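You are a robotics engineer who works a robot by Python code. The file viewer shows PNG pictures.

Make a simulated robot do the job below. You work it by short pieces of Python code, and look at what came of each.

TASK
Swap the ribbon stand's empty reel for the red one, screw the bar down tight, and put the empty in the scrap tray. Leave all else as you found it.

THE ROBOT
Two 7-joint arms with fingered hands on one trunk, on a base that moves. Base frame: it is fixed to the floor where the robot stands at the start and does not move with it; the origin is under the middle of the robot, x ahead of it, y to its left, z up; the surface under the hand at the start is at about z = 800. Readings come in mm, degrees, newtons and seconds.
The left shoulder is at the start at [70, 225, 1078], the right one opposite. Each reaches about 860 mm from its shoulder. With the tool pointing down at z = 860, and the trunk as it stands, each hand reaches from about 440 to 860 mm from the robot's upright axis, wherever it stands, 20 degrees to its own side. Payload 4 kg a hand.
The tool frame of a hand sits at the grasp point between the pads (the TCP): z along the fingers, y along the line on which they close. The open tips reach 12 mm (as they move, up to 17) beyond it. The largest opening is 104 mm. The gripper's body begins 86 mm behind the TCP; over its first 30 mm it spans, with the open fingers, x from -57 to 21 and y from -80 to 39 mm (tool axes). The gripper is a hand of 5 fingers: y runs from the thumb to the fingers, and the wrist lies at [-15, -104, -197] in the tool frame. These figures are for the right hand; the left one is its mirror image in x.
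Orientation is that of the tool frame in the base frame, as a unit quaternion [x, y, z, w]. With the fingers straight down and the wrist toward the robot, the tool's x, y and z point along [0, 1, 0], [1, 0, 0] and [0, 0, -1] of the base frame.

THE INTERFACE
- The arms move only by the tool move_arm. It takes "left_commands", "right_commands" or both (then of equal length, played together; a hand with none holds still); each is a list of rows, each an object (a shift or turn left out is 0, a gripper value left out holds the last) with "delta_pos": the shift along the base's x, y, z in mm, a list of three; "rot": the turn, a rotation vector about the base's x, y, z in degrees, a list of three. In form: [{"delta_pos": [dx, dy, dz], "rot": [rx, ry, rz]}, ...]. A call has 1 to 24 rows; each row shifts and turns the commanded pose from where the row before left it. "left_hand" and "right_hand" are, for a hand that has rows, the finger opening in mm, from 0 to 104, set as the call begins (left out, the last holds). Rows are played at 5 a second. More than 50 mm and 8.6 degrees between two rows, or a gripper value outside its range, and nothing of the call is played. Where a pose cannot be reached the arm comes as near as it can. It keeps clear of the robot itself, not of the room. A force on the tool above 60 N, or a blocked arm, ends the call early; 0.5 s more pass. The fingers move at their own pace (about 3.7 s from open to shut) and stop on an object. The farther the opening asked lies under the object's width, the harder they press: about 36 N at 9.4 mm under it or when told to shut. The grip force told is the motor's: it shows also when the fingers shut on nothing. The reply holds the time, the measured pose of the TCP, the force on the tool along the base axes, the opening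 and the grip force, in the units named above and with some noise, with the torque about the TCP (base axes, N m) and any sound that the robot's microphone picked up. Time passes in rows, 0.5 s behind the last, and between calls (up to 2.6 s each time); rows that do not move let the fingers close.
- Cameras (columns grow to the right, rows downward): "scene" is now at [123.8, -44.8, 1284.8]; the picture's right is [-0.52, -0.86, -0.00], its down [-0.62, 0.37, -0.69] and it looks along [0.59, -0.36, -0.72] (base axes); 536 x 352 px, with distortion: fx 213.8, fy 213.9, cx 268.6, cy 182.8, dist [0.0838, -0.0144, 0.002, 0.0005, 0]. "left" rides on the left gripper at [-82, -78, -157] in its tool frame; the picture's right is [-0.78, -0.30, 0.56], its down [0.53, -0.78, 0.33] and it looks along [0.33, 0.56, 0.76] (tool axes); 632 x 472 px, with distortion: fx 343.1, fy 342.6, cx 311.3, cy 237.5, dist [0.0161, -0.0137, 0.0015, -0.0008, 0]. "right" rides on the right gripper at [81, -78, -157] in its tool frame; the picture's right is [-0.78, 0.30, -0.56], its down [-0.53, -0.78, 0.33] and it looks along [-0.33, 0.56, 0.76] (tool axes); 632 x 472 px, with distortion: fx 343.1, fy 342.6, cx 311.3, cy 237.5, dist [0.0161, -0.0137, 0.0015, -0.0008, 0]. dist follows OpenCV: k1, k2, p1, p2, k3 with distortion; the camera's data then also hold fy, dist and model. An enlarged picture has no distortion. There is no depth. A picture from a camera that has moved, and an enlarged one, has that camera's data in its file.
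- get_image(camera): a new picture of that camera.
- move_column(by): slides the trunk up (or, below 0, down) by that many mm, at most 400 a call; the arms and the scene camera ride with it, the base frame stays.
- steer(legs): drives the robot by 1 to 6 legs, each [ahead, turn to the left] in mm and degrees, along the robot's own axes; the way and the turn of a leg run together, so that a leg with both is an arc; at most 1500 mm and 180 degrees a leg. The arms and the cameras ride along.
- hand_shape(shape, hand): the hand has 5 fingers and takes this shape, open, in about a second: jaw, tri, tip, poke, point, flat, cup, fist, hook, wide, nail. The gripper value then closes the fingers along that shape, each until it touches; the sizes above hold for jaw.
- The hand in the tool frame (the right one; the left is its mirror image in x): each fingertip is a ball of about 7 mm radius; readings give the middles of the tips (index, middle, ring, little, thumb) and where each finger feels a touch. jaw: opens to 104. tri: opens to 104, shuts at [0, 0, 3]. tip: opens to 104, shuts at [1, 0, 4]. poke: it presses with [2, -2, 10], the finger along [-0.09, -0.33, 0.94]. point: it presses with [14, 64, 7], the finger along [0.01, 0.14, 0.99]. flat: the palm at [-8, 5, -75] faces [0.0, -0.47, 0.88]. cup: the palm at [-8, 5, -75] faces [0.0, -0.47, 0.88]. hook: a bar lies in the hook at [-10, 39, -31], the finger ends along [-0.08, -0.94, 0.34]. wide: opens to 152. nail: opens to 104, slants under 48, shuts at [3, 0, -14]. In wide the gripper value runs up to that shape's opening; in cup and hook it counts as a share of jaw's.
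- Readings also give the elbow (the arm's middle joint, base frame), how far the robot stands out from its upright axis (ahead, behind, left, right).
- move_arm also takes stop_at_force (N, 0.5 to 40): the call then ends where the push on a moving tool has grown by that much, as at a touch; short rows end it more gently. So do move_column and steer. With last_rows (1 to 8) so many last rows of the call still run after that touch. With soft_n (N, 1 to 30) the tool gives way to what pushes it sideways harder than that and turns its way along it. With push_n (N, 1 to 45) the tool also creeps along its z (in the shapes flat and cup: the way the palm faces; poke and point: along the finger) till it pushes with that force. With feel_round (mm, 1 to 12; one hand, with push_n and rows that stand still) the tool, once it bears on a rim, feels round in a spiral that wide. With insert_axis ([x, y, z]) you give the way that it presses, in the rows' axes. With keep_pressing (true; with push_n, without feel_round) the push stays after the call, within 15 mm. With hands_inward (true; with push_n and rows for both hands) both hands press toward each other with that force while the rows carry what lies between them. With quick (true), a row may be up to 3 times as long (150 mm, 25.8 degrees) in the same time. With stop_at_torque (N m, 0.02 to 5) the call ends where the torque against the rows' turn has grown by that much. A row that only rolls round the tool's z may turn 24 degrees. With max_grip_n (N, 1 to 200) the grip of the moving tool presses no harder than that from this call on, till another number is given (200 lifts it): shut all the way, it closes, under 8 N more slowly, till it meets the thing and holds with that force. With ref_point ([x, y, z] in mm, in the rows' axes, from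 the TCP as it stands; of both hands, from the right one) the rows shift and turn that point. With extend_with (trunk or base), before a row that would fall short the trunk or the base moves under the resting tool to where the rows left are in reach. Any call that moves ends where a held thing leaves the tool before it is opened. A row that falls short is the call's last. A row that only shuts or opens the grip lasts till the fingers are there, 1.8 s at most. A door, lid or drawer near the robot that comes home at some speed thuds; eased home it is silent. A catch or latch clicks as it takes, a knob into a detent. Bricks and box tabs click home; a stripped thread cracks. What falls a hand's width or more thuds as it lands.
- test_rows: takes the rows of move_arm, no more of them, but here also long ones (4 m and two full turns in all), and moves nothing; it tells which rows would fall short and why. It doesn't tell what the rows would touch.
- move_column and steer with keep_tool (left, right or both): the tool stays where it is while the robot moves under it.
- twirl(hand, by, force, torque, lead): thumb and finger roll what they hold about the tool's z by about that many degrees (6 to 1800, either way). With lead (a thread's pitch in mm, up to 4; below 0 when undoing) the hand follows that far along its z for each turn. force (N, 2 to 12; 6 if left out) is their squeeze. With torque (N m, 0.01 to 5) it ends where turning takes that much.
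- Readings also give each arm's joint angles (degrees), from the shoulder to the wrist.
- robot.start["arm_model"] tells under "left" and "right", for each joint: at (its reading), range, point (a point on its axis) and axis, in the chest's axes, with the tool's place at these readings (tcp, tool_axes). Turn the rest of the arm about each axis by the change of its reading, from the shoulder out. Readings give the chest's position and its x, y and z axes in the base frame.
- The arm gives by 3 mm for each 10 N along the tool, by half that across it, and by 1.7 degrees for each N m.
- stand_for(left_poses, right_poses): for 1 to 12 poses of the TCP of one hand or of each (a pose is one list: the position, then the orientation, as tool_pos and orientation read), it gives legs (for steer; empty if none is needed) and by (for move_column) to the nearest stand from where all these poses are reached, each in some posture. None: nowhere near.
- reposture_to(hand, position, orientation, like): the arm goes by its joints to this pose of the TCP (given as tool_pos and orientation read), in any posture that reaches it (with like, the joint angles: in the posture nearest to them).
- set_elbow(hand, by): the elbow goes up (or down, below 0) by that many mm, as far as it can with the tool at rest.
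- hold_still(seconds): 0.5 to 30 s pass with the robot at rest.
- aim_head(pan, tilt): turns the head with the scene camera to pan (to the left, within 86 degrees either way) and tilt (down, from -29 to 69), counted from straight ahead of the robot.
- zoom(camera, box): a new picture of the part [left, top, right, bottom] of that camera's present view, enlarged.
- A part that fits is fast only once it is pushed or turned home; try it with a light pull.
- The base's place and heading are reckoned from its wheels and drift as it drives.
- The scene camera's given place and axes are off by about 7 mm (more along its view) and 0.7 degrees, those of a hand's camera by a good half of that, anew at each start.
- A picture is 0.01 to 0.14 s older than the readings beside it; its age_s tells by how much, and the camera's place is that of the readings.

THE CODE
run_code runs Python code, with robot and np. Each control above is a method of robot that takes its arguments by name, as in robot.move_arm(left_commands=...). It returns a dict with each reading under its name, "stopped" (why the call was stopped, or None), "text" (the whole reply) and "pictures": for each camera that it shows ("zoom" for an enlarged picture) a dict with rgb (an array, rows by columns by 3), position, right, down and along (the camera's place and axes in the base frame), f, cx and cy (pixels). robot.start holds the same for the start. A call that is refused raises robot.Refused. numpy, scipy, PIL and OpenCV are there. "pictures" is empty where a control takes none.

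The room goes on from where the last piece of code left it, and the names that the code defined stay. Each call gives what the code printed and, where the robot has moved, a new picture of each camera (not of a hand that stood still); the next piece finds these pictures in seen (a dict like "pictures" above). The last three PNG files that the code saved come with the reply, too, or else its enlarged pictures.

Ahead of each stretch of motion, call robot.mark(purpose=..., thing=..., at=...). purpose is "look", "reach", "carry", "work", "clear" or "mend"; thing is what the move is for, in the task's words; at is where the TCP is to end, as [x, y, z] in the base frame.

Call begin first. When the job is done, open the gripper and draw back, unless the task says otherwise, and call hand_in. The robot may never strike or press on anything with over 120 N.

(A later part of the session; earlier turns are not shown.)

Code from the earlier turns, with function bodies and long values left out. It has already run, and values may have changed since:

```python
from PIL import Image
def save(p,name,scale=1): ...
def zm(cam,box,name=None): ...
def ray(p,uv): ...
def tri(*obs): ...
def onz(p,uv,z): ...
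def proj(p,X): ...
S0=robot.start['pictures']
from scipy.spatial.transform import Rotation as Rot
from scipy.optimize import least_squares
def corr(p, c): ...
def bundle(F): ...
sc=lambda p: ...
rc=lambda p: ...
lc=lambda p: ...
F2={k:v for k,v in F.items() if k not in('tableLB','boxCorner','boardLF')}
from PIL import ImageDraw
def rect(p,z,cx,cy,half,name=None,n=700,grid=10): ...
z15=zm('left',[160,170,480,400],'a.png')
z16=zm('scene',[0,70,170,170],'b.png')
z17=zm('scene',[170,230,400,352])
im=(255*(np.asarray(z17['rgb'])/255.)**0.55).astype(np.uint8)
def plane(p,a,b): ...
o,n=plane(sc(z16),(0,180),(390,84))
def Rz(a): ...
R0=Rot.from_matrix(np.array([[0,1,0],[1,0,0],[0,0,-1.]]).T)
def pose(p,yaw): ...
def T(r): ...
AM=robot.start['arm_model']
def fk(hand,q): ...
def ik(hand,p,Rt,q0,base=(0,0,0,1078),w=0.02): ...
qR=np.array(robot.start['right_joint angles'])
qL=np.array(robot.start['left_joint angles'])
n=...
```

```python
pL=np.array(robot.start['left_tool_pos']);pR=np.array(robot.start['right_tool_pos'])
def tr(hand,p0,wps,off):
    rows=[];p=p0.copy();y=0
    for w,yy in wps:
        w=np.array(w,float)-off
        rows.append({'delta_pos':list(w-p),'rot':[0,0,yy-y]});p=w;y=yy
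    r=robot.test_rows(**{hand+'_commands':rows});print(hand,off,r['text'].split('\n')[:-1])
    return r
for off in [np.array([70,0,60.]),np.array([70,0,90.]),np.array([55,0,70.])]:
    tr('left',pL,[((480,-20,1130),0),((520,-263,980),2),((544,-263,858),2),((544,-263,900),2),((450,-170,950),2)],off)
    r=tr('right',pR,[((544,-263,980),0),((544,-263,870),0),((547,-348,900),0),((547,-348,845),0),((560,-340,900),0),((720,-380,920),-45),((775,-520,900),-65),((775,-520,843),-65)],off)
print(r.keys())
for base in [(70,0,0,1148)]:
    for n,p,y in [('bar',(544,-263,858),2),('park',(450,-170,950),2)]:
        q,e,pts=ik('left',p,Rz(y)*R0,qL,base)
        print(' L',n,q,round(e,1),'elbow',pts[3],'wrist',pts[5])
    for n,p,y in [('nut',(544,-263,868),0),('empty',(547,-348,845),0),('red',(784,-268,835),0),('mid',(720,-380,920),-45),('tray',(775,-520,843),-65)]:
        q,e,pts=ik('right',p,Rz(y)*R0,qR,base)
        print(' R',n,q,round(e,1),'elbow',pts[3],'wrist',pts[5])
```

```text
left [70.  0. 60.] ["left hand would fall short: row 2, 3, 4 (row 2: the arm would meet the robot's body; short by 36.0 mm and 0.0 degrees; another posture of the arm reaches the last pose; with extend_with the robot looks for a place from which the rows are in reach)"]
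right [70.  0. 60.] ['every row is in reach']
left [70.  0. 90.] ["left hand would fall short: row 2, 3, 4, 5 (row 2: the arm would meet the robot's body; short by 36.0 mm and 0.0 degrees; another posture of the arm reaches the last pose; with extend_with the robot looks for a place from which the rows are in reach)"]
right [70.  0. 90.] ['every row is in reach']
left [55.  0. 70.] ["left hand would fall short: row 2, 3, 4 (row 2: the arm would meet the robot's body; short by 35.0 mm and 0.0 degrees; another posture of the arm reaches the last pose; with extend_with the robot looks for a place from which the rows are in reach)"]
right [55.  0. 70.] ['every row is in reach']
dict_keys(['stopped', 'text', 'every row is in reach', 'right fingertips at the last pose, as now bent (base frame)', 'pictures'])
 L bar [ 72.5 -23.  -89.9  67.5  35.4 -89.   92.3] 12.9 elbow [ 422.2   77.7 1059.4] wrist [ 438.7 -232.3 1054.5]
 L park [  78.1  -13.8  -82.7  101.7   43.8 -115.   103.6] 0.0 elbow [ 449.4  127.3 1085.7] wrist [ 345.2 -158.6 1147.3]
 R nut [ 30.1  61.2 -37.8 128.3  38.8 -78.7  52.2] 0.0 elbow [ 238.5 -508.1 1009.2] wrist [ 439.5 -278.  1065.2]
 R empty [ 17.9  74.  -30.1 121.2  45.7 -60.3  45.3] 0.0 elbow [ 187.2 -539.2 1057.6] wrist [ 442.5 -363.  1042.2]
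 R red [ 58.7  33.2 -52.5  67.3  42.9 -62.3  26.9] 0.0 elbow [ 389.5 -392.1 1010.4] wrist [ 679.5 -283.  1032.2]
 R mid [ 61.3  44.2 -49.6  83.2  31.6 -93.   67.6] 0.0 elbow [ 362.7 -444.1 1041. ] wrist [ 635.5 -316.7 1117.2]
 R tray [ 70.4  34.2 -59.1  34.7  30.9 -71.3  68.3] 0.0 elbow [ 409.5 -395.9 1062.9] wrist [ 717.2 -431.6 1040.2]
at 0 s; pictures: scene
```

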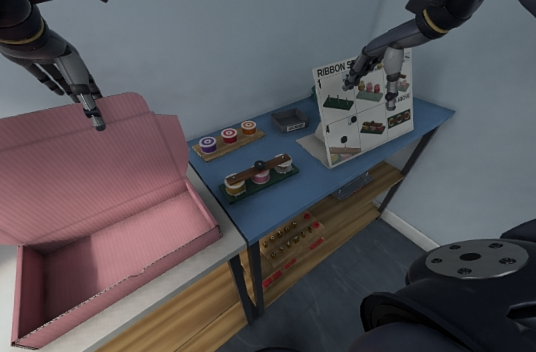

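```python
def tr2(hand,wps,base):
    p=(pL if hand=='left' else pR).copy();y=0;rows=[]
    for w,yy in wps:
        w=Rz(-base[2]).apply(np.array(w,float)-[base[0],base[1],base[3]-1078]);yy=yy-base[2]
        rows.append({'delta_pos':list(w-p),'rot':[0,0,yy-y]});p=w;y=yy
    r=robot.test_rows(**{hand+'_commands':rows});print(hand,base,r['text'].split('\n')[0][:170])
for base in [(70,0,0,1148),(70,-3,-5,1148),(70,-6,-10,1148),(70,-40,0,1148)]:
    tr2('left',[((520,-20,1160),0),((520,-200,1000),2),((543,-221,900),2),((543,-221,858),2),((543,-235,858),2),((543,-221,900),2),((470,-120,980),2),((470,20,1000),2)],base)
    tr2('right',[((544,-263,980),0),((544,-263,870),0),((547,-348,900),0),((547,-348,845),0),((560,-340,900),0),((720,-380,920),-45),((775,-520,900),-65),((775,-520,843),-65),((785,-530,838),-65)],base)
```

```text
left (70, 0, 0, 1148) left hand would fall short: row 5 (row 5: the arm would meet the robot's body; short by 5.0 mm and 0.0 degrees; another posture of the arm reaches the last pose; with ext
right (70, 0, 0, 1148) every row is in reach
left (70, -3, -5, 1148) every row is in reach
right (70, -3, -5, 1148) right hand would fall short: row 9 (row 9: the arm is stretched; short by 12.0 mm and 0.0 degrees; the last pose is in reach with the trunk moved by -100.0 mm; with exten
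left (70, -6, -10, 1148) every row is in reach
right (70, -6, -10, 1148) right hand would fall short: row 7, 8, 9 (row 7: joint 4 at its end (1 is at the shoulder); short by 8.0 mm and 1.0 degrees; no clear posture reaches the last pose from h
left (70, -40, 0, 1148) every row is in reach
right (70, -40, 0, 1148) every row is in reach
at 0 s; pictures: scene
```

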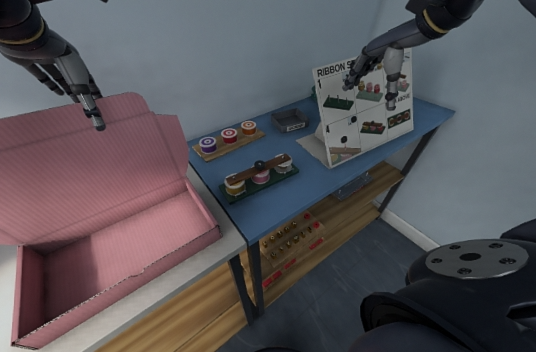

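```python
def st(r,hands=('right',)):
    global last
    last=r
    print('t',r['clock'],'stopped',r['stopped'],'base',r['robot x, y, heading'],'chest',r['chest position'])
    for h in hands:
        R=Rot.from_quat(r[h+'_orientation'])*R0.inv()
        print(' ',h,r[h+'_tool_pos'],'rot',R.as_rotvec(degrees=True),'F',r[h+'_ft_force'],'M',r[h+'_moment'],'w',r[h+'_gripper_width'],'gf',r[h+'_gripper_force'],'elbow',r[h+'_elbow'],'q',r[h+'_joint angles'])
    known=set(robot.start.keys())
    for k in r:
        if k not in known: print('  *',k,':',r[k])
robot.mark(purpose='reach',thing='ribbon stand',at=[470,-481,1140])
r=robot.move_column(by=70);st(r,('right','left'))
assert r['left_tool_pos'][2]>1145 and not r['stopped']
r=robot.steer(legs=[[68,-2]]);st(r,('right','left'))
print(r['text'])
```

```text
t 1.4 stopped None base [-0.2, 0.2, 0.1] chest [-0.5, -0.9, 1147.6]
  right [419.0, -466.1, 1140.3] rot [0.2 0.2 0. ] F [0.0, 0.4, 0.0] M [0.01, 0.0, -0.03] w 103.7 gf 0.1 elbow [19.6, -536.4, 1251.2] q [35.1, 110.9, -14.1, 109.7, 105.6, -68.7, 14.5]
  left [609.7, 35.5, 1154.7] rot [0.1 0.1 0.2] F [-0.3, 0.7, 0.2] M [-0.01, 0.01, -0.02] w 103.5 gf 0.2 elbow [399.3, 235.4, 1127.0] q [83.8, 4.2, -39.2, 81.3, 33.5, -115.2, 42.5]
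t 3.0 stopped None base [66.6, -3.2, -2.1] chest [66.3, -2.1, 1147.4]
  right [467.7, -482.6, 1141.0] rot [ 0.1  0.1 -1.9] F [-0.7, 0.3, 0.9] M [-0.01, 0.0, 0.0] w 103.7 gf 0.1 elbow [71.8, -539.7, 1251.8] q [35.1, 110.9, -14.0, 109.6, 105.6, -68.8, 14.4]
  left [676.0, 12.2, 1155.8] rot [ 0.   0.  -1.9] F [-0.4, -0.1, 0.7] M [-0.03, -0.06, 0.02] w 103.5 gf 0.2 elbow [476.0, 221.9, 1128.9] q [83.9, 4.2, -39.1, 81.2, 33.5, -115.2, 42.5]
clock: 3.0
left_tool_pos: [676.0, 12.2, 1155.8]
left_orientation: [0.719, 0.695, 0.0, 0.0]
left_ft_force: [-0.4, -0.1, 0.7]
left_moment: [-0.03, -0.06, 0.02]
left_gripper_width: 103.5
left_gripper_force: 0.2
left_shape: jaw
left_fingertips: [[-6.5, 57.8, 2.1], [11.0, 59.2, 3.9], [27.9, 59.8, 0.3], [42.8, 56.9, -19.0], [0.3, -59.5, 1.6]]
left_joint angles: [83.9, 4.2, -39.1, 81.2, 33.5, -115.2, 42.5]
left_elbow: [476.0, 221.9, 1128.9]
right_tool_pos: [467.7, -482.6, 1141.0]
right_orientation: [0.719, 0.695, 0.0, -0.001]
right_ft_force: [-0.7, 0.3, 0.9]
right_moment: [-0.01, 0.0, 0.0]
right_gripper_width: 103.7
right_gripper_force: 0.1
right_shape: jaw
right_fingertips: [[6.2, 57.6, 3.2], [-10.1, 59.3, 4.3], [-28.1, 59.1, 0.4], [-43.1, 57.6, -18.4], [0.5, -59.7, 2.1]]
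right_joint angles: [35.1, 110.9, -14.0, 109.6, 105.6, -68.8, 14.4]
right_elbow: [71.8, -539.7, 1251.8]
trunk travel left (down, up): [-642.0, 298.0]
robot x, y, heading: [66.6, -3.2, -2.1]
stands out: [684.0, 270.0, 309.0, 605.0]
chest position: [66.3, -2.1, 1147.4]
chest axes: [[0.9994, -0.0356, 0.0014], [0.0356, 0.9994, 0.0001], [-0.0014, -0.0001, 1.0]]
head pan, tilt: [-31.2, 46.1]
at 3 s; pictures: scene, right, left
```

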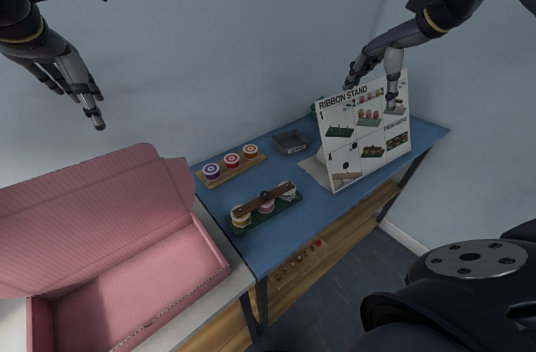

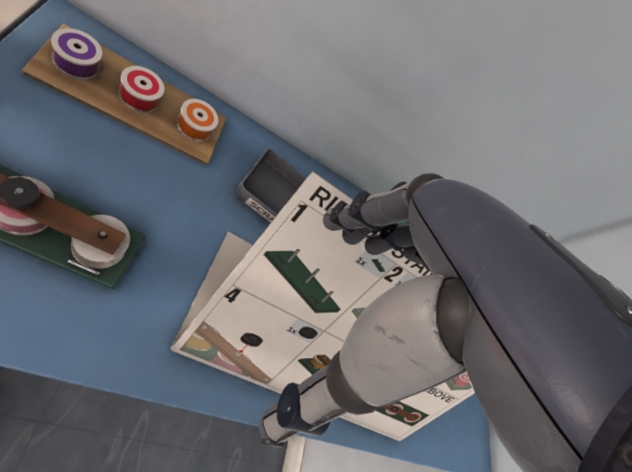

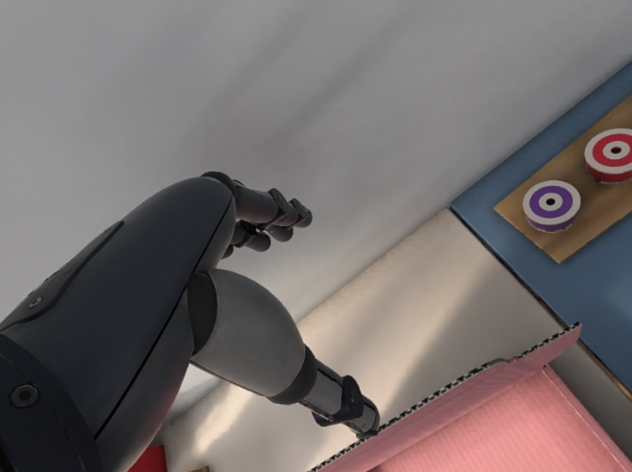

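```python
y1=zm('scene',[310,65,420,195]);save(y1,'a.png',2)
y2=zm('scene',[215,170,315,240]);y3=zm('scene',[190,120,320,190])
y4=zm('right',[0,160,160,290]);y5=zm('right',[20,10,240,175]);y6=zm('left',[480,110,632,270])
def cur(h): return np.array(last[h+'_tool_pos'],float),Rot.from_quat(last[h+'_orientation'])
CMD={h:cur(h) for h in('left','right')}
def path_rows(h,wps,step=40,rstep=7,n=None,ease=True):
    # wps: list of (pos, Rotation); smooth-ish resampling from the commanded pose
    p,R=CMD[h];Ps=[p];Rs=[R]
    for w,r_ in wps: Ps.append(np.array(w,float));Rs.append(Rs[-1] if r_ is None else r_)
    c=[0]
    for i in range(1,len(Ps)):
        c.append(c[-1]+max(np.linalg.norm(Ps[i]-Ps[i-1])/step,np.degrees((Rs[i]*Rs[i-1].inv()).magnitude())/rstep,1e-6))
    N=n or int(np.ceil(c[-1]*(1.2 if ease and c[-1]>2 else 1)))
    u=np.linspace(0,1,N+1)
    if ease and N>2: u=u-0.2*np.sin(2*np.pi*u)/(2*np.pi)
    s=u*c[-1]
    from scipy.spatial.transform import Slerp
    sl=Slerp(c,Rot.concatenate(Rs));Pa=np.array(Ps)
    pts=np.stack([np.interp(s,c,Pa[:,k]) for k in range(3)],1);rs=sl(np.clip(s,0,c[-1]))
    return [{'delta_pos':[float(v) for v in pts[i+1]-pts[i]],'rot':[float(v) for v in (rs[i+1]*rs[i].inv()).as_rotvec(degrees=True)]} for i in range(N)],(Ps[-1],Rs[-1])
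ZR={'delta_pos':[0,0,0]}
def go(h,wps,w=None,step=40,rstep=7,still=0,test=True,n=None,**kw):
    rows,end=path_rows(h,wps,step,rstep,n)
    rows+= [ZR]*still
    if test:
        t=robot.test_rows(**{h+'_commands':rows})
        assert 'every row is in reach' in t['text'],t['text']
    a={h+'_commands':rows};a.update(kw)
    if w is not None:a[h+'_hand']=w
    r=robot.move_arm(**a);st(r,(h,))
    CMD[h]=end if not r['stopped'] else cur(h)
    return r
Y=lambda a:Rz(a)*R0
robot.mark(purpose='reach',thing='nut on the bar',at=[544,-263,925])
r=robot.hand_shape(shape='tip',hand='right');st(r)
r=go('right',[((510,-340,1050),Y(-1)),((540,-272,970),Y(0)),((544,-263,925),Y(0))],w=52)
print(r['right_fingertips'])
```

```text
t 3.9 stopped None base [66.5, -3.2, -2.1] chest [66.9, -1.8, 1146.6]
  right [469.2, -481.8, 1139.5] rot [ 0.   0.  -2.1] F [1.0, 0.7, -0.3] M [-0.03, -0.03, -0.01] w 103.3 gf 0.0 elbow [70.6, -535.7, 1249.5] q [35.2, 111.0, -14.0, 109.7, 105.6, -68.7, 14.5]
t 6.5 stopped None base [66.5, -3.2, -2.1] chest [66.5, -1.5, 1146.6]
  right [544.9, -263.2, 924.4] rot [-0.2  0.1 -0.2] F [-0.3, -0.3, 0.3] M [-0.02, 0.03, -0.01] w 50.0 gf 0.0 elbow [284.1, -477.5, 1301.3] q [-42.8, 130.9, 26.5, 127.9, 53.6, -43.1, 89.1]
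  * right joints allow a turn about the tool's z of : [80.0, -30.0]
[[0.0, 33.9, 4.4], [-9.0, -3.1, -46.8], [-24.2, -6.6, -55.5], [-35.8, -7.1, -60.1], [-0.6, -34.0, 2.7]]
at 7 s; pictures: scene, right, a.png
```

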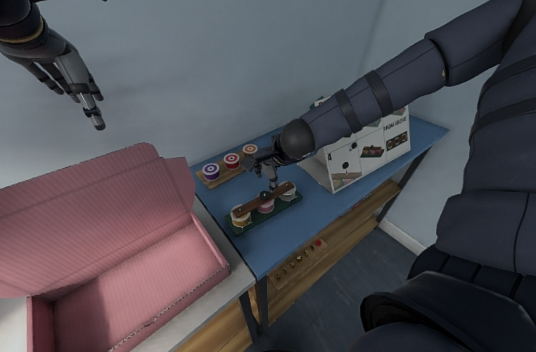

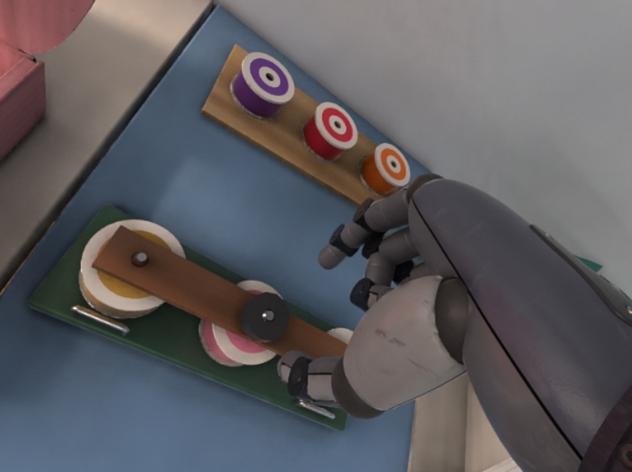

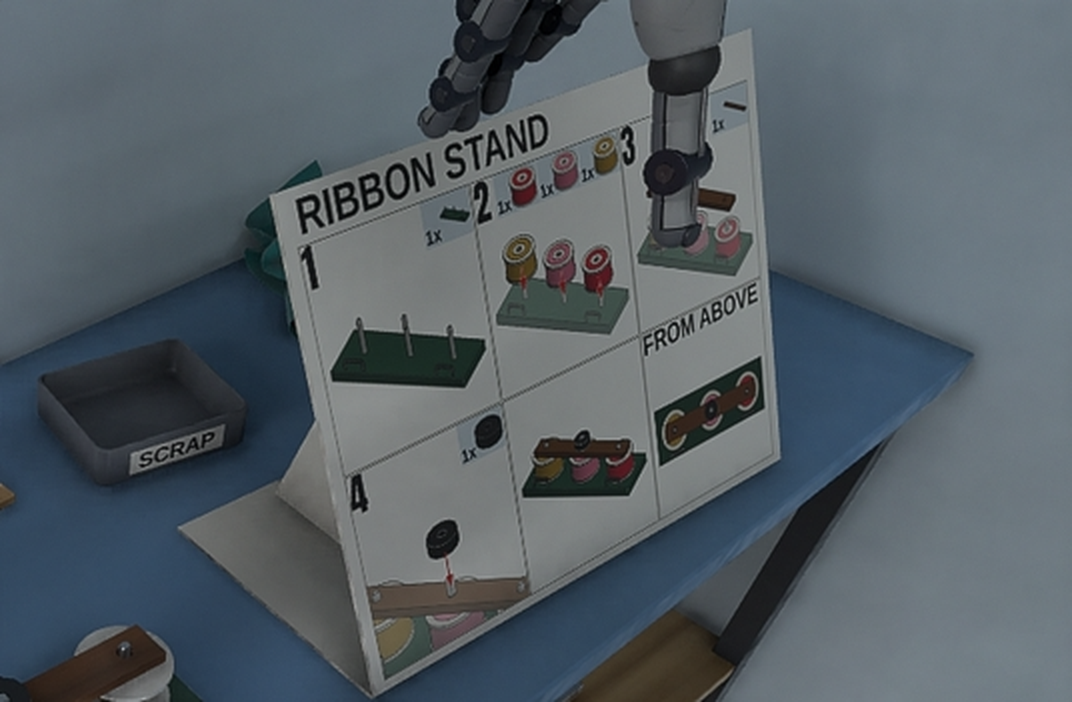

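```python
rA=last
w1=zm('right',[220,230,380,400],'a.png')
w2=zm('right',[20,190,220,350],'b.png')
w3=zm('right',[195,35,420,205],'c.png')
w4=zm('scene',[215,140,325,240])
print({k:v for k,v in w1.items() if k!='rgb'})
```

```text
{'position': array([ 467.6, -180.3, 1080.9]), 'right': array([ 0.3, -0.8,  0.6]), 'down': array([-0.8, -0.5, -0.3]), 'along': array([ 0.6, -0.3, -0.8]), 'f': 956.5, 'cx': 347.3, 'cy': 21.0, 'age_s': 0.089}
at 7 s; pictures: a.png, b.png, c.png
```

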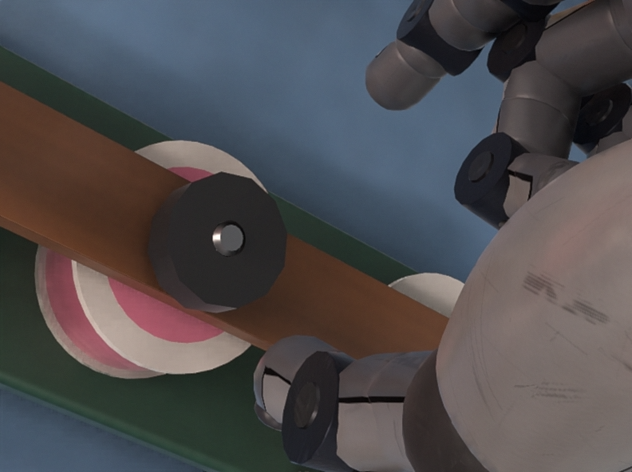

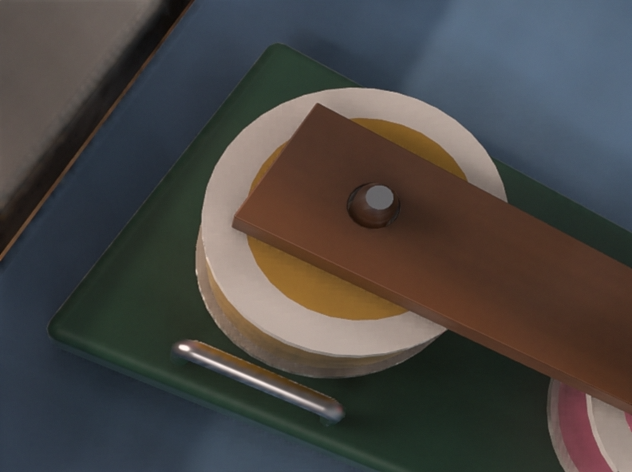

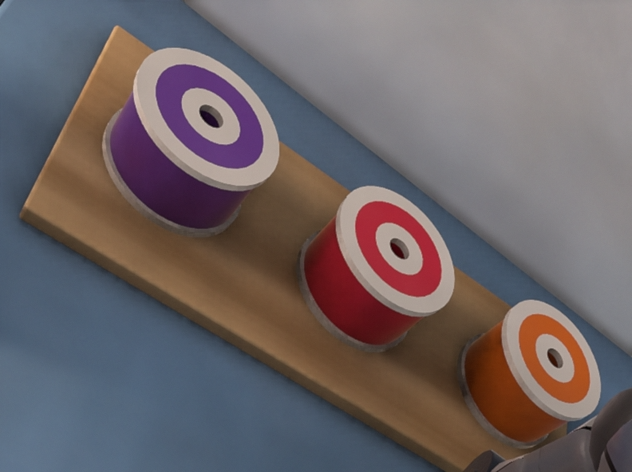

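```python
save(y2,'a.png');save(y4,'b.png');save(w4,'c.png')
```

```text
at 7 s; pictures: a.png, b.png, c.png
```

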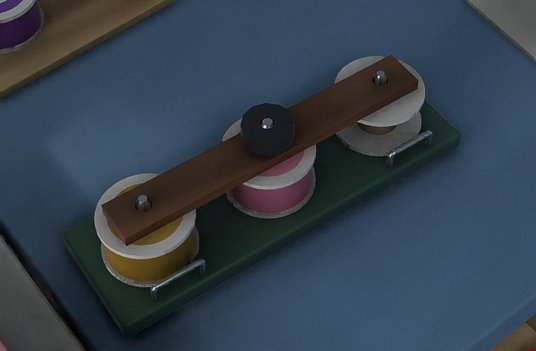

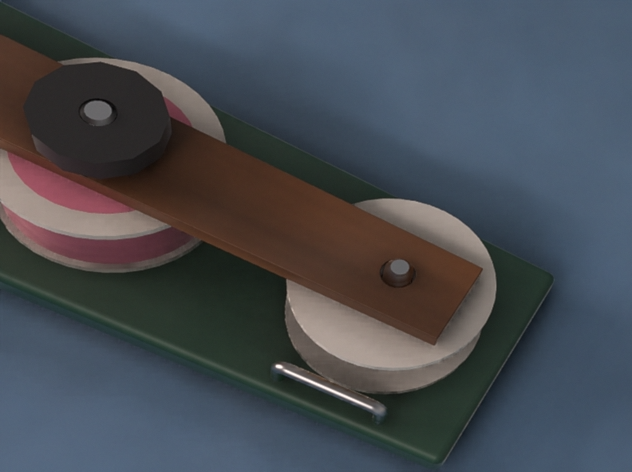

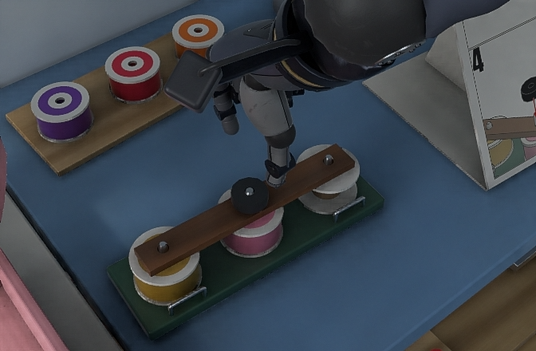

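```python
def tipsW(r,h):
    return np.array(r[h+'_tool_pos'])+Rot.from_quat(r[h+'_orientation']).apply(np.array(r[h+'_fingertips']))
# nominal camera in the tool frame
def cam_in_tool(p,r,h):
    Rt=Rot.from_quat(r[h+'_orientation']).inv()
    return Rt.apply(np.array(p['position'])-r[h+'_tool_pos']),Rt.apply(np.stack([p['right'],p['down'],p['along']]))
with np.printoptions(precision=4):
    for h in('right','left'): print(cam_in_tool(S0[h],robot.start,h))
    print(cam_in_tool(w1,rA,'right'))
    for p in (w1,w2,w3,seen['right']): print(p['position'],p['along'])
def over(p,circles=(),pts=(),name='a.png',scale=2,gamma=0.75):
    im=(255*(np.asarray(p['rgb'])/255.)**gamma).astype(np.uint8)
    I=Image.fromarray(im);I=I.resize((int(I.width*scale),int(I.height*scale)),Image.LANCZOS);d=ImageDraw.Draw(I)
    for X,rad in pts:
        u,v=(proj(p,X)[0]+.5)*scale-.5;rr=rad*p['f']/((np.array(X)-p['position'])@p['along'])*scale
        d.ellipse([u-rr,v-rr,u+rr,v+rr],outline=(0,255,0));d.line([u-3,v,u+3,v],fill=(0,255,0));d.line([u,v-3,u,v+3],fill=(0,255,0))
    for X,rad in circles:
        a=np.linspace(0,2*np.pi,73);uv=(proj(p,np.array(X)+rad*np.stack([np.cos(a),np.sin(a),0*a],1))+.5)*scale-.5
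        d.line([tuple(x) for x in uv],fill=(255,255,0))
    I.save(name)
tw=tipsW(rA,'right')
over(w1,pts=[(tw[0],7),(tw[4],7)],name='a.png')
save(y5,'b.png');save(y6,'c.png')
```

```text
(array([  80. ,  -78.2, -157.8]), array([[-0.7764,  0.2966, -0.556 ],
       [-0.5345, -0.7773,  0.3318],
       [-0.3338,  0.5548,  0.7621]]))
(array([ -82.7791,  -78.6209, -156.2062]), array([[-0.7766, -0.2955,  0.5564],
       [ 0.5345, -0.7765,  0.3336],
       [ 0.3335,  0.5564,  0.761 ]]))
(array([  82.0161,  -77.7548, -156.7402]), array([[-0.7762,  0.2966, -0.5562],
       [-0.5341, -0.778 ,  0.3307],
       [-0.3348,  0.5538,  0.7623]]))
[ 467.6 -180.3 1080.9] [ 0.5518 -0.3396 -0.7617]
[ 467.6 -180.3 1080.9] [ 0.5518 -0.3396 -0.7617]
[ 467.6 -180.3 1080.9] [ 0.5518 -0.3396 -0.7617]
[ 467.6 -180.3 1080.9] [ 0.5518 -0.3396 -0.7617]
at 7 s; pictures: a.png, b.png, c.png
```

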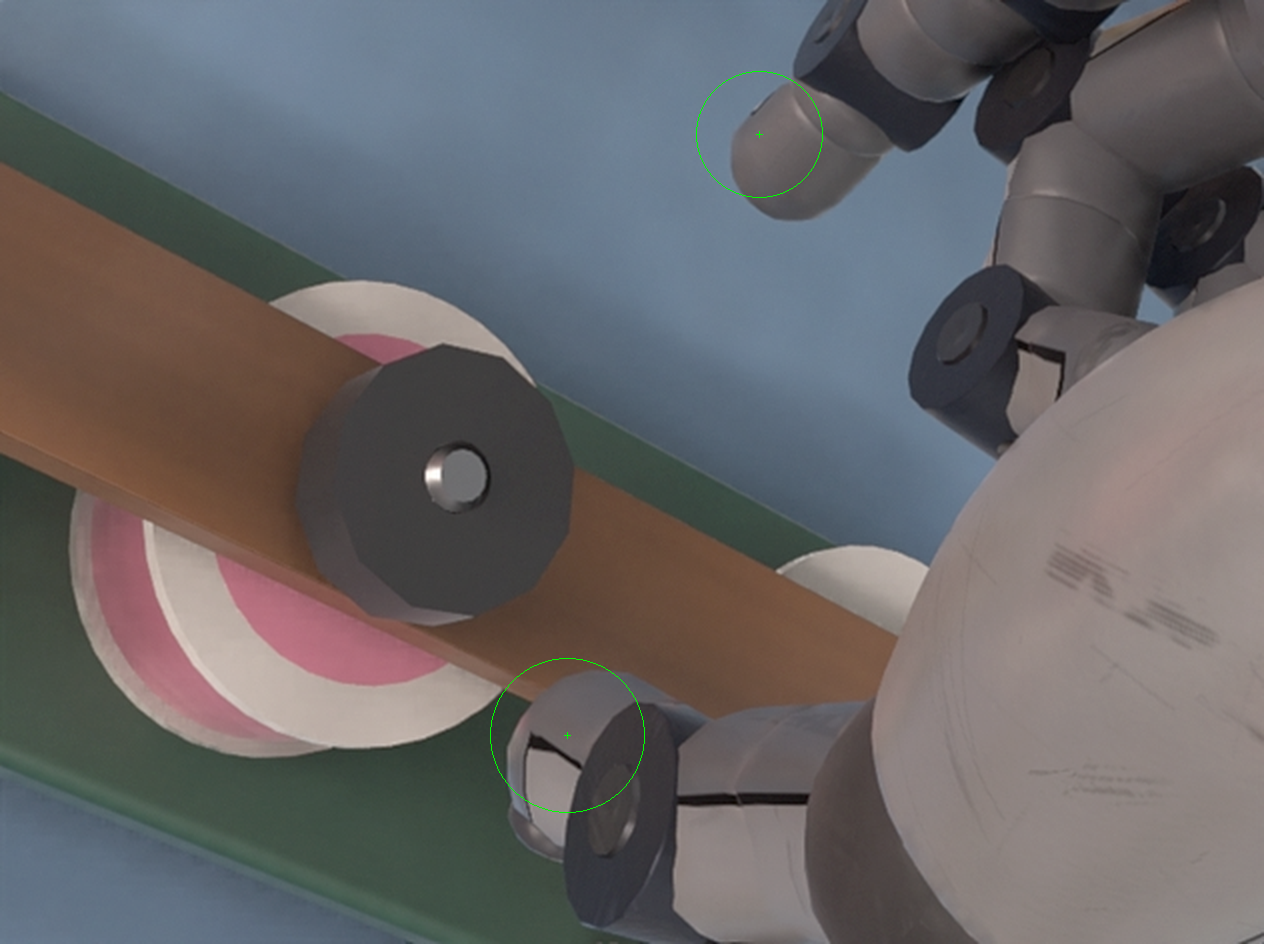

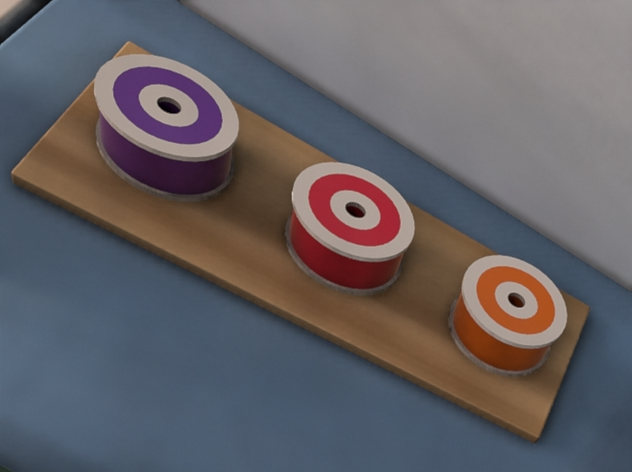

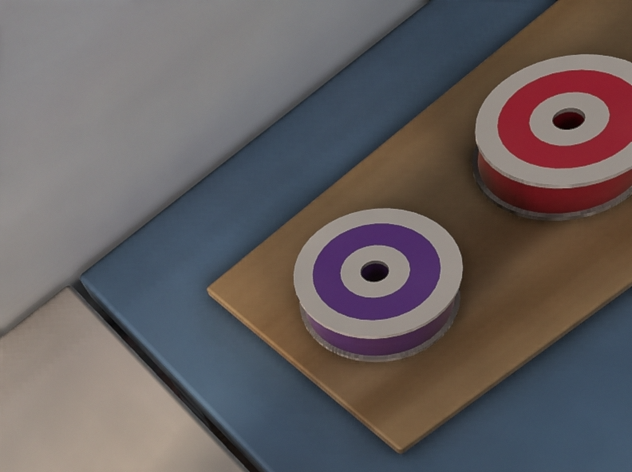

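```python
CAMT={'right':(np.array([81.,-78,-157.2]),np.array([[-0.7763,0.2966,-0.5561],[-0.5343,-0.7776,0.3313],[-0.3343,0.5543,0.7622]])),
      'left':(np.array([-82.,-78.2,-156.8]),np.array([[-0.7765,-0.296,0.5563],[0.5344,-0.777,0.3325],[0.3338,0.5555,0.7615]]))}
def toolcam(p,h):
    q=dict(p);q['position']=CAMT[h][0];q['right'],q['down'],q['along']=CAMT[h][1];return q
# obs: name, cam, view id, picture, uv
OBS=[]
for n in F2:
    for c,p,uv in F2[n]: OBS.append((n,c,'0'+c,p,uv))
OBS+=[('pinL','scene','1scene',y2,(142,199)),('pinM','scene','1scene',y2,(267.5,121.5)),('pinR','scene','1scene',y2,(381,74)),
('barRF','scene','1scene',y2,(418,81)),('barRB','scene','1scene',y2,(394,55)),('barLF','scene','1scene',y2,(125,239)),('barLB','scene','1scene',y2,(101,205)),
('pinM','right','1right',y4,(97.5,110)),('pinR','right','1right',y4,(400,267)),('barRF','right','1right',y4,(438,339)),('barRB','right','1right',y4,(482,268)),
('purple','right','1right',y5,(169,105)),('red','right','1right',y5,(355.5,209.5)),('orange','right','1right',y5,(516,299.5)),('boardRF','right','1right',y5,(538,435)),('boardLB','right','1right',y5,(129,40)),
('purple','left','1left',y6,(375,271)),('red','left','1left',y6,(568.5,118.5)),('boardLB','left','1left',y6,(207,290)),
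('pinM','right','2right',w1,(231.5,237)),('pinL','right','2right',w2,(379,197)),('barLF','right','2right',w2,(235,217)),('barLB','right','2right',w2,(318,102)),
('purple','right','2right',w3,(211,116)),('red','right','2right',w3,(399.5,248)),('orange','right','2right',w3,(555.5,358)),('boardLB','right','2right',w3,(117,24))]
TIPOBS=[('right',toolcam(w1,'right'),(397,77),np.array(rA['right_fingertips'][0])),('right',toolcam(w1,'right'),(296,376),np.array(rA['right_fingertips'][4]))]
PRI=[]  # (name, axis, value, sd)
def bundle2(verbose=True):
    names=sorted({o[0] for o in OBS});views=sorted({o[2] for o in OBS});cams=['scene','right','left']
    X0=[tri(*[(o[3],o[4]) for o in OBS if o[0]==n])[0] for n in names]
    sig={'scene':np.array([4,4,7,.45,.45,.45]),'right':np.array([2.2,2.2,4,.3,.3,.3]),'left':np.array([2.2,2.2,4,.3,.3,.3])}
    sv=np.array([.6,.6,.6,.1,.1,.1]);nv=len(views);i0=21+6*nv
    def un(x):
        return {c:x[6*i:6*i+6] for i,c in enumerate(cams)},x[18:21],{v:x[21+6*i:27+6*i] for i,v in enumerate(views)},{n:x[i0+3*j:i0+3+3*j] for j,n in enumerate(names)}
    def res(x):
        Cc,od,V,X=un(x);r=[Cc[c]/sig[c] for c in cams]+[od/np.array([1.5,1.5,.2])]+[V[v]/sv for v in views]
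        Ro=Rz(od[2]).as_matrix()
        for n,c,v,p,uv in OBS:
            q=corr(p,Cc[c]+V[v]);o,d=ray(q,uv)
            if v[0]=='0': o=Ro@o+[od[0],od[1],0];d=Ro@d
            e=(X[n]-o)-d*((X[n]-o)@d);r.append(e/(0.1+np.linalg.norm(X[n]-o)/p['f']*0.9))
        for c,p,uv,Xt in TIPOBS:
            o,d=ray(corr(p,Cc[c]),uv);r.append(((Xt-o)-d*((Xt-o)@d))/1.5)
        for n,a,val,s in PRI: r.append([(X[n][a]-val)/s])
        return np.concatenate(r)
    s=least_squares(res,np.concatenate([np.zeros(i0)]+X0))
    Cc,od,V,X=un(s.x);sd=un(np.sqrt(np.diag(np.linalg.inv(s.jac.T@s.jac))))
    if verbose:
        with np.printoptions(precision=2): print(Cc,od,s.cost)
        for n in names: print(n,X[n],sd[3][n])
    return Cc,V,X
C,V,P=bundle2()
q=corr(w1,C['right']+V['2right']);q2=corr(w2,C['right']+V['2right'])
pm=P['pinM'];pl=P['pinL']
over(q,circles=[(pm,3),(pm-[0,0,2],16),(pm-[0,0,14],16),(pm-[0,0,22],29),(pm-[0,0,58],29)],name='a.png')
over(q2,circles=[(pl,2.6),(pl-[0,0,6],5),(pl-[0,0,13],29),(pl-[0,0,48],29)],name='b.png')
```

```text
{'scene': array([-0.63,  2.39, -4.21,  0.14, -0.65, -0.14]), 'right': array([-3.  , -1.71,  3.38, -0.21,  0.01,  0.14]), 'left': array([-1.47, -0.  ,  1.11, -0.07, -0.43, -0.01])} [-0.88  0.07 -0.08] 19.662468598368235
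barLB [ 557.7 -155.9  854.4] [1.9 1.5 3.4]
barLF [ 529.4 -156.9  854.1] [1.7 1.5 3.2]
barRB [ 562.2 -366.5  856.9] [1.7 1.6 2.7]
barRF [ 535.1 -367.2  856.7] [1.7 1.6 2.7]
boardLB [ 825.3 -129.5  808.2] [2.7 1.7 3.5]
boardRF [ 754.7 -401.7  808. ] [2.8 1.9 3.5]
cardBL [ 473.3 -484.2  803.2] [2.2 2.3 3.9]
cardFoot [ 664.1 -481.8  804.2] [2.8 2.1 3.7]
cardTL [ 620.7 -481.6 1066.9] [3.4 2.1 2.8]
flapIn [ 621.   -51.9 1056.1] [2.4 1.5 2.9]
flapTop [ 624.5  -94.9 1033.8] [2.2 1.5 2.8]
orange [ 801.5 -353.2  842. ] [2.4 1.8 3. ]
pinL [ 544.2 -176.4  860.5] [1.6 1.4 2.8]
pinM [ 546.  -261.6  872.4] [1.6 1.5 2.6]
pinR [ 548.4 -347.   862.5] [1.7 1.6 2.6]
purple [ 777.1 -178.5  841. ] [2.3 1.6 3. ]
red [ 789.7 -265.9  841.2] [2.3 1.7 2.9]
at 7 s; pictures: a.png, b.png
```

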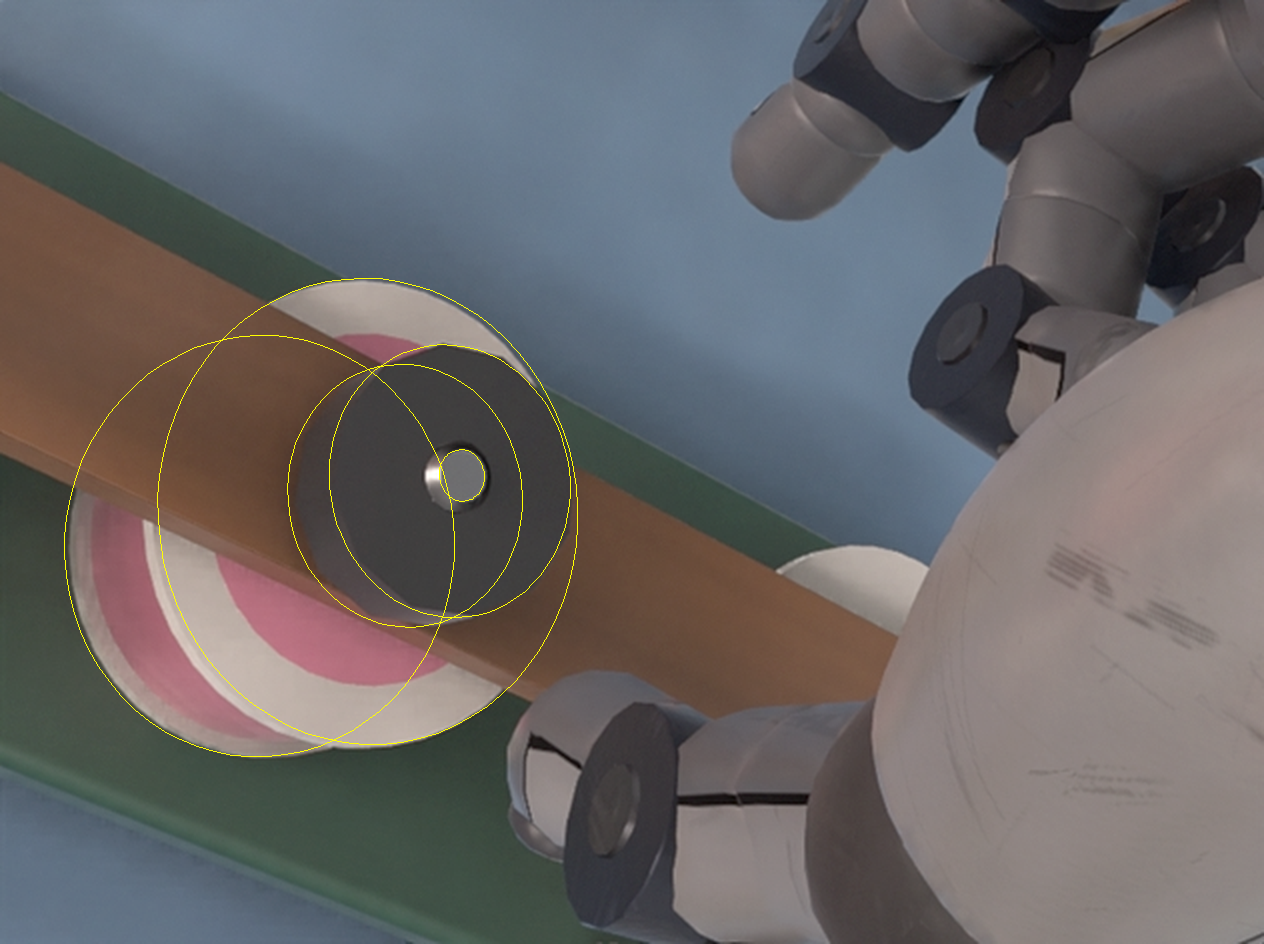

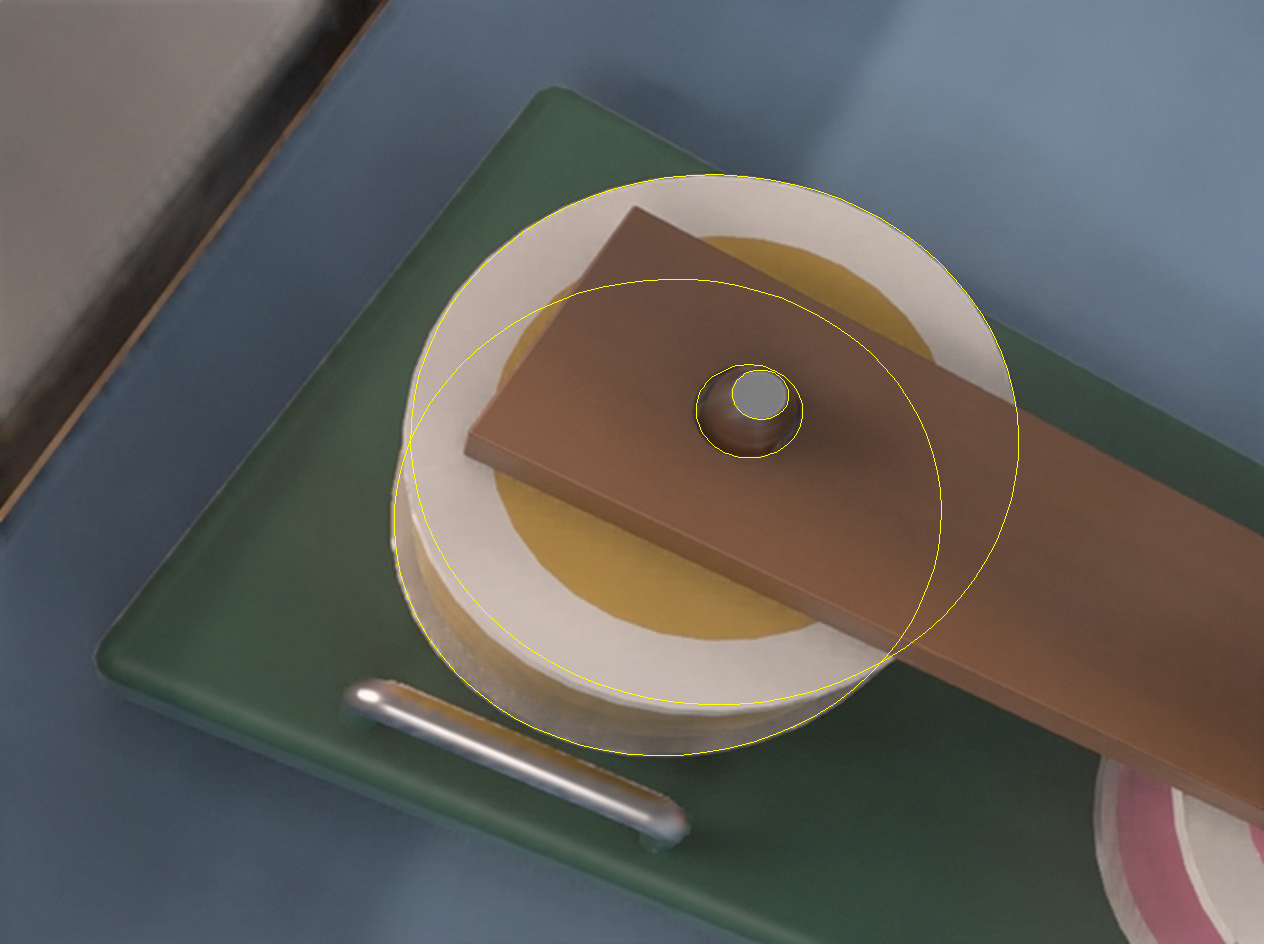

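```python
def hc(p,h='right'): return corr(p,C[h])
robot.mark(purpose='reach',thing='nut on the bar',at=[546,-261.6,868])
r=go('right',[((546,-261.6,868),Y(0))],step=20);rB=r
w5=zm('right',[230,200,410,370])
tw=tipsW(r,'right');print(tw)
over(hc(w5),circles=[(pm,3),(pm-[0,0,1.5],16)],pts=[(tw[0],7),(tw[4],7)],name='a.png')
w6=zm('scene',[235,170,295,215]);over(corr(w6,C['scene']),circles=[(pm,3),(pm-[0,0,1.5],16)],pts=[(tw[0],7),(tw[4],7)],name='b.png')
```

```text
t 7.7 stopped None base [66.5, -3.2, -2.2] chest [66.7, -1.8, 1146.6]
  right [546.2, -262.1, 868.7] rot [-0.2  0.2 -0.3] F [-0.4, 0.1, -0.6] M [-0.02, -0.01, -0.04] w 50.0 gf 0.1 elbow [311.3, -481.2, 1262.0] q [-54.9, 130.7, 29.0, 126.0, 40.7, -44.3, 97.3]
  * right joints allow a turn about the tool's z of : [60.0, -130.0]
[[ 580.1 -262.3  864.2]
 [ 543.2 -270.9  915.6]
 [ 539.7 -286.   924.3]
 [ 539.2 -297.6  929. ]
 [ 512.2 -262.5  866.1]]
at 8 s; pictures: scene, right, a.png, b.png
```

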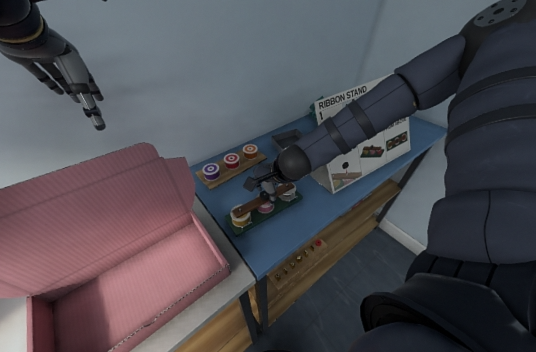

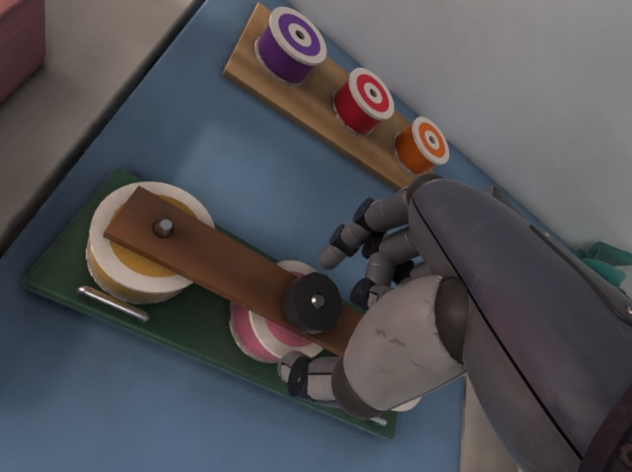

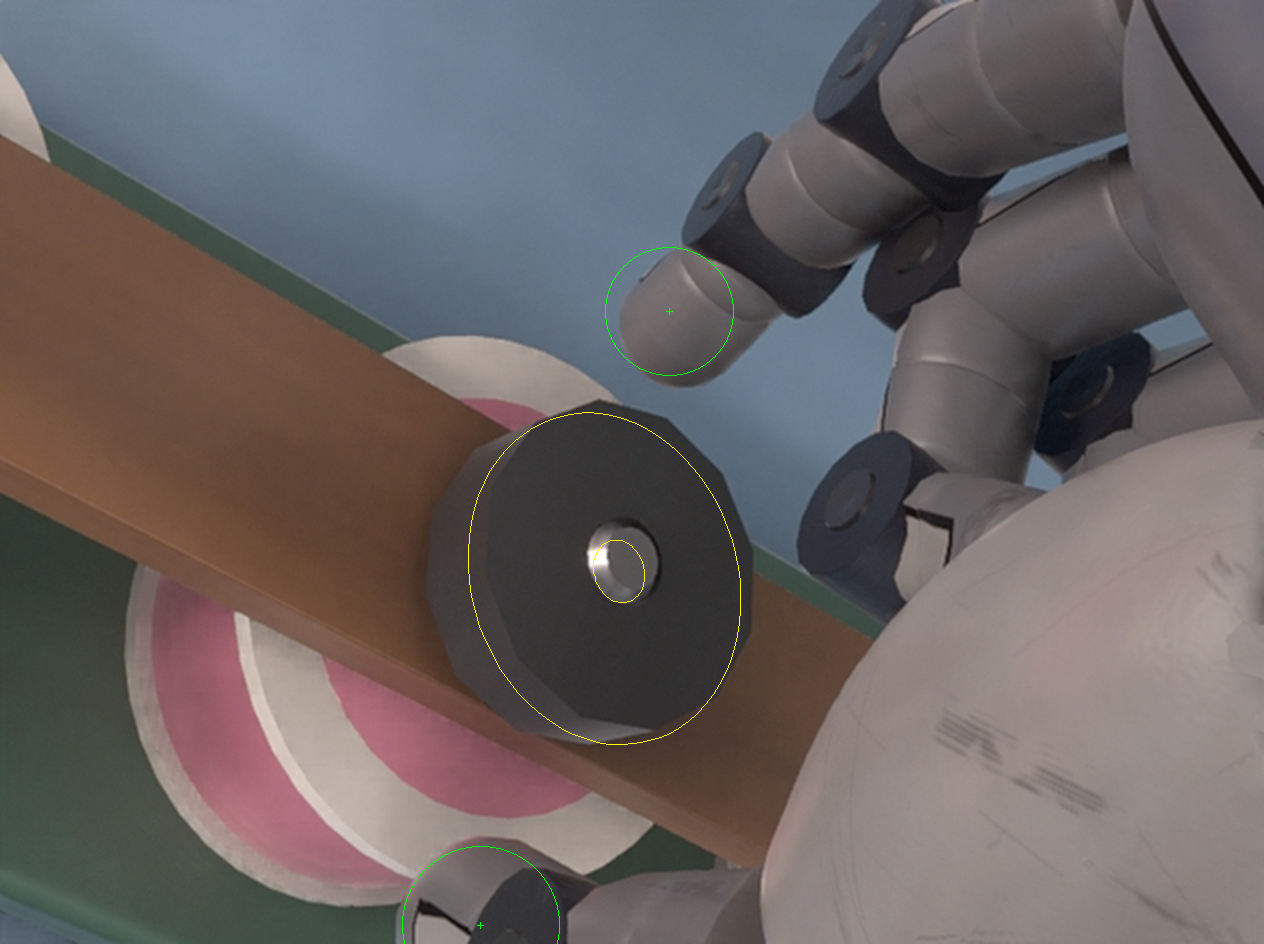

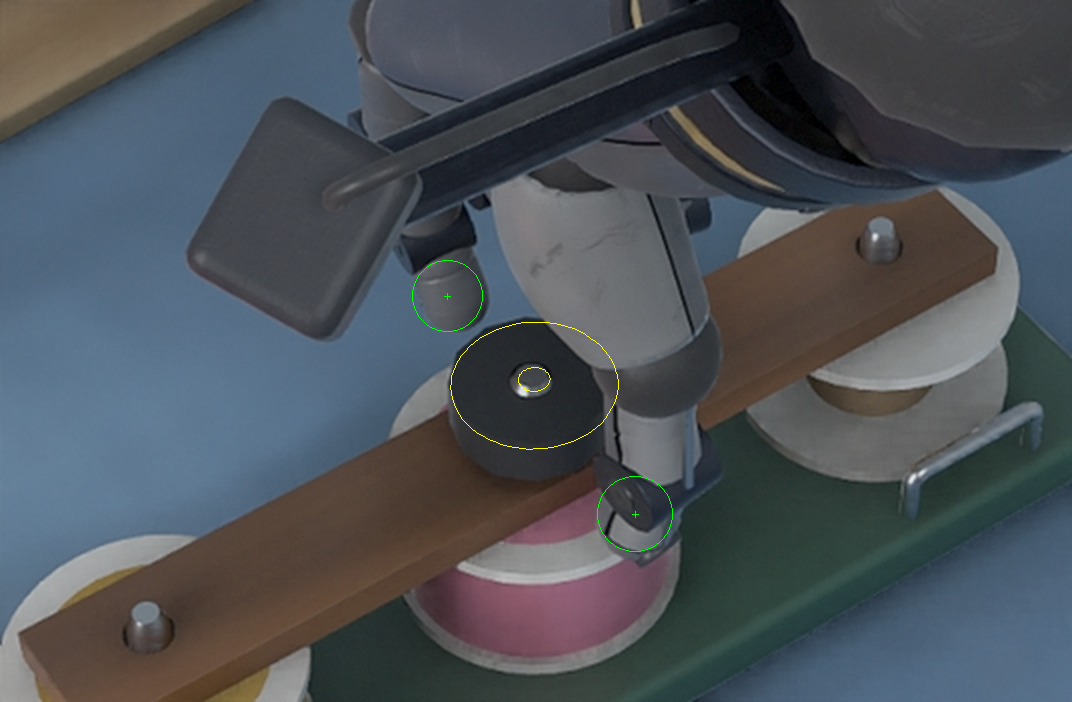

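```python
w5b=zm('right',[20,160,240,340])
robot.mark(purpose='work',thing='nut on the bar',at=[546,-261.6,869])
r=robot.twirl(hand='right',by=-180,force=8,lead=-2);st(r);print(r['text'])
def nutpics(r,top):
    global wn,ws,wl
    wn=zm('right',[230,200,410,370]);tw=tipsW(r,'right');print(tw[[0,4]])
    over(hc(wn),circles=[(pm,3),([pm[0],pm[1],top],16)],pts=[(tw[0],7),(tw[4],7)],name='a.png')
    ws=zm('scene',[235,170,295,215]);over(corr(ws,C['scene']),circles=[(pm,3),(P['pinL'],3),(P['pinR'],3),([pm[0],pm[1],top],16)],pts=[(tw[0],7),(tw[4],7)],name='b.png')
nutpics(r,871)
```

```text
t 28.1 stopped None base [66.5, -3.2, -2.1] chest [66.7, -1.6, 1146.6]
  right [547.4, -259.5, 868.6] rot [-0.5 -0.2 59.9] F [0.4, 1.3, 0.0] M [-0.04, -0.02, 0.01] w 35.5 gf 0.1 elbow [327.7, -435.2, 1309.6] q [-47.6, 142.3, 8.8, 108.6, 18.3, 17.8, 76.1]
  * left_mean force : [0.03, -0.1, 0.02]
  * right_mean force : [-0.06, 0.06, 0.04]
  * fingers rolled : -180.0
  * strokes : 3
clock: 28.1
left_tool_pos: [677.8, 12.2, 1155.5]
left_orientation: [0.719, 0.695, 0.0, -0.001]
left_ft_force: [0.3, 0.1, 0.4]
left_mean force: [0.03, -0.1, 0.02]
left_moment: [-0.02, 0.0, 0.0]
left_gripper_width: 103.5
left_gripper_force: 0.1
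left_shape: jaw
left_fingertips: [[-6.5, 57.8, 2.1], [11.0, 59.2, 3.9], [27.9, 59.8, 0.3], [42.8, 56.9, -19.0], [0.3, -59.5, 1.6]]
left_joint angles: [83.9, 4.2, -39.1, 81.2, 33.5, -115.2, 42.5]
left_elbow: [476.0, 221.9, 1128.9]
right_tool_pos: [547.4, -259.5, 868.6]
right_orientation: [0.26, 0.966, -0.002, 0.004]
right_ft_force: [0.4, 1.3, 0.0]
right_mean force: [-0.06, 0.06, 0.04]
right_moment: [-0.04, -0.02, 0.01]
right_gripper_width: 35.5
right_gripper_force: 0.1
right_shape: tip
right_fingertips: [[0.5, 24.8, 3.9], [-8.3, -4.3, -48.4], [-25.2, -7.9, -57.2], [-36.0, -8.3, -64.4], [0.1, -25.9, 3.0]]
right_joint angles: [-47.6, 142.3, 8.8, 108.6, 18.3, 17.8, 76.1]
right_elbow: [327.7, -435.2, 1309.6]
trunk travel left (down, up): [-642.0, 298.0]
robot x, y, heading: [66.5, -3.2, -2.1]
stands out: [686.0, 270.0, 309.0, 501.0]
chest position: [66.7, -1.6, 1146.6]
chest axes: [[0.9994, -0.0358, -0.0002], [0.0358, 0.9994, 0.0001], [0.0002, -0.0001, 1.0]]
head pan, tilt: [-31.2, 46.1]
fingers rolled: -180.0
strokes: 3
[[ 559.4 -237.8  864.7]
 [ 534.3 -281.9  865.6]]
at 28 s; pictures: scene, right, a.png, b.png
```

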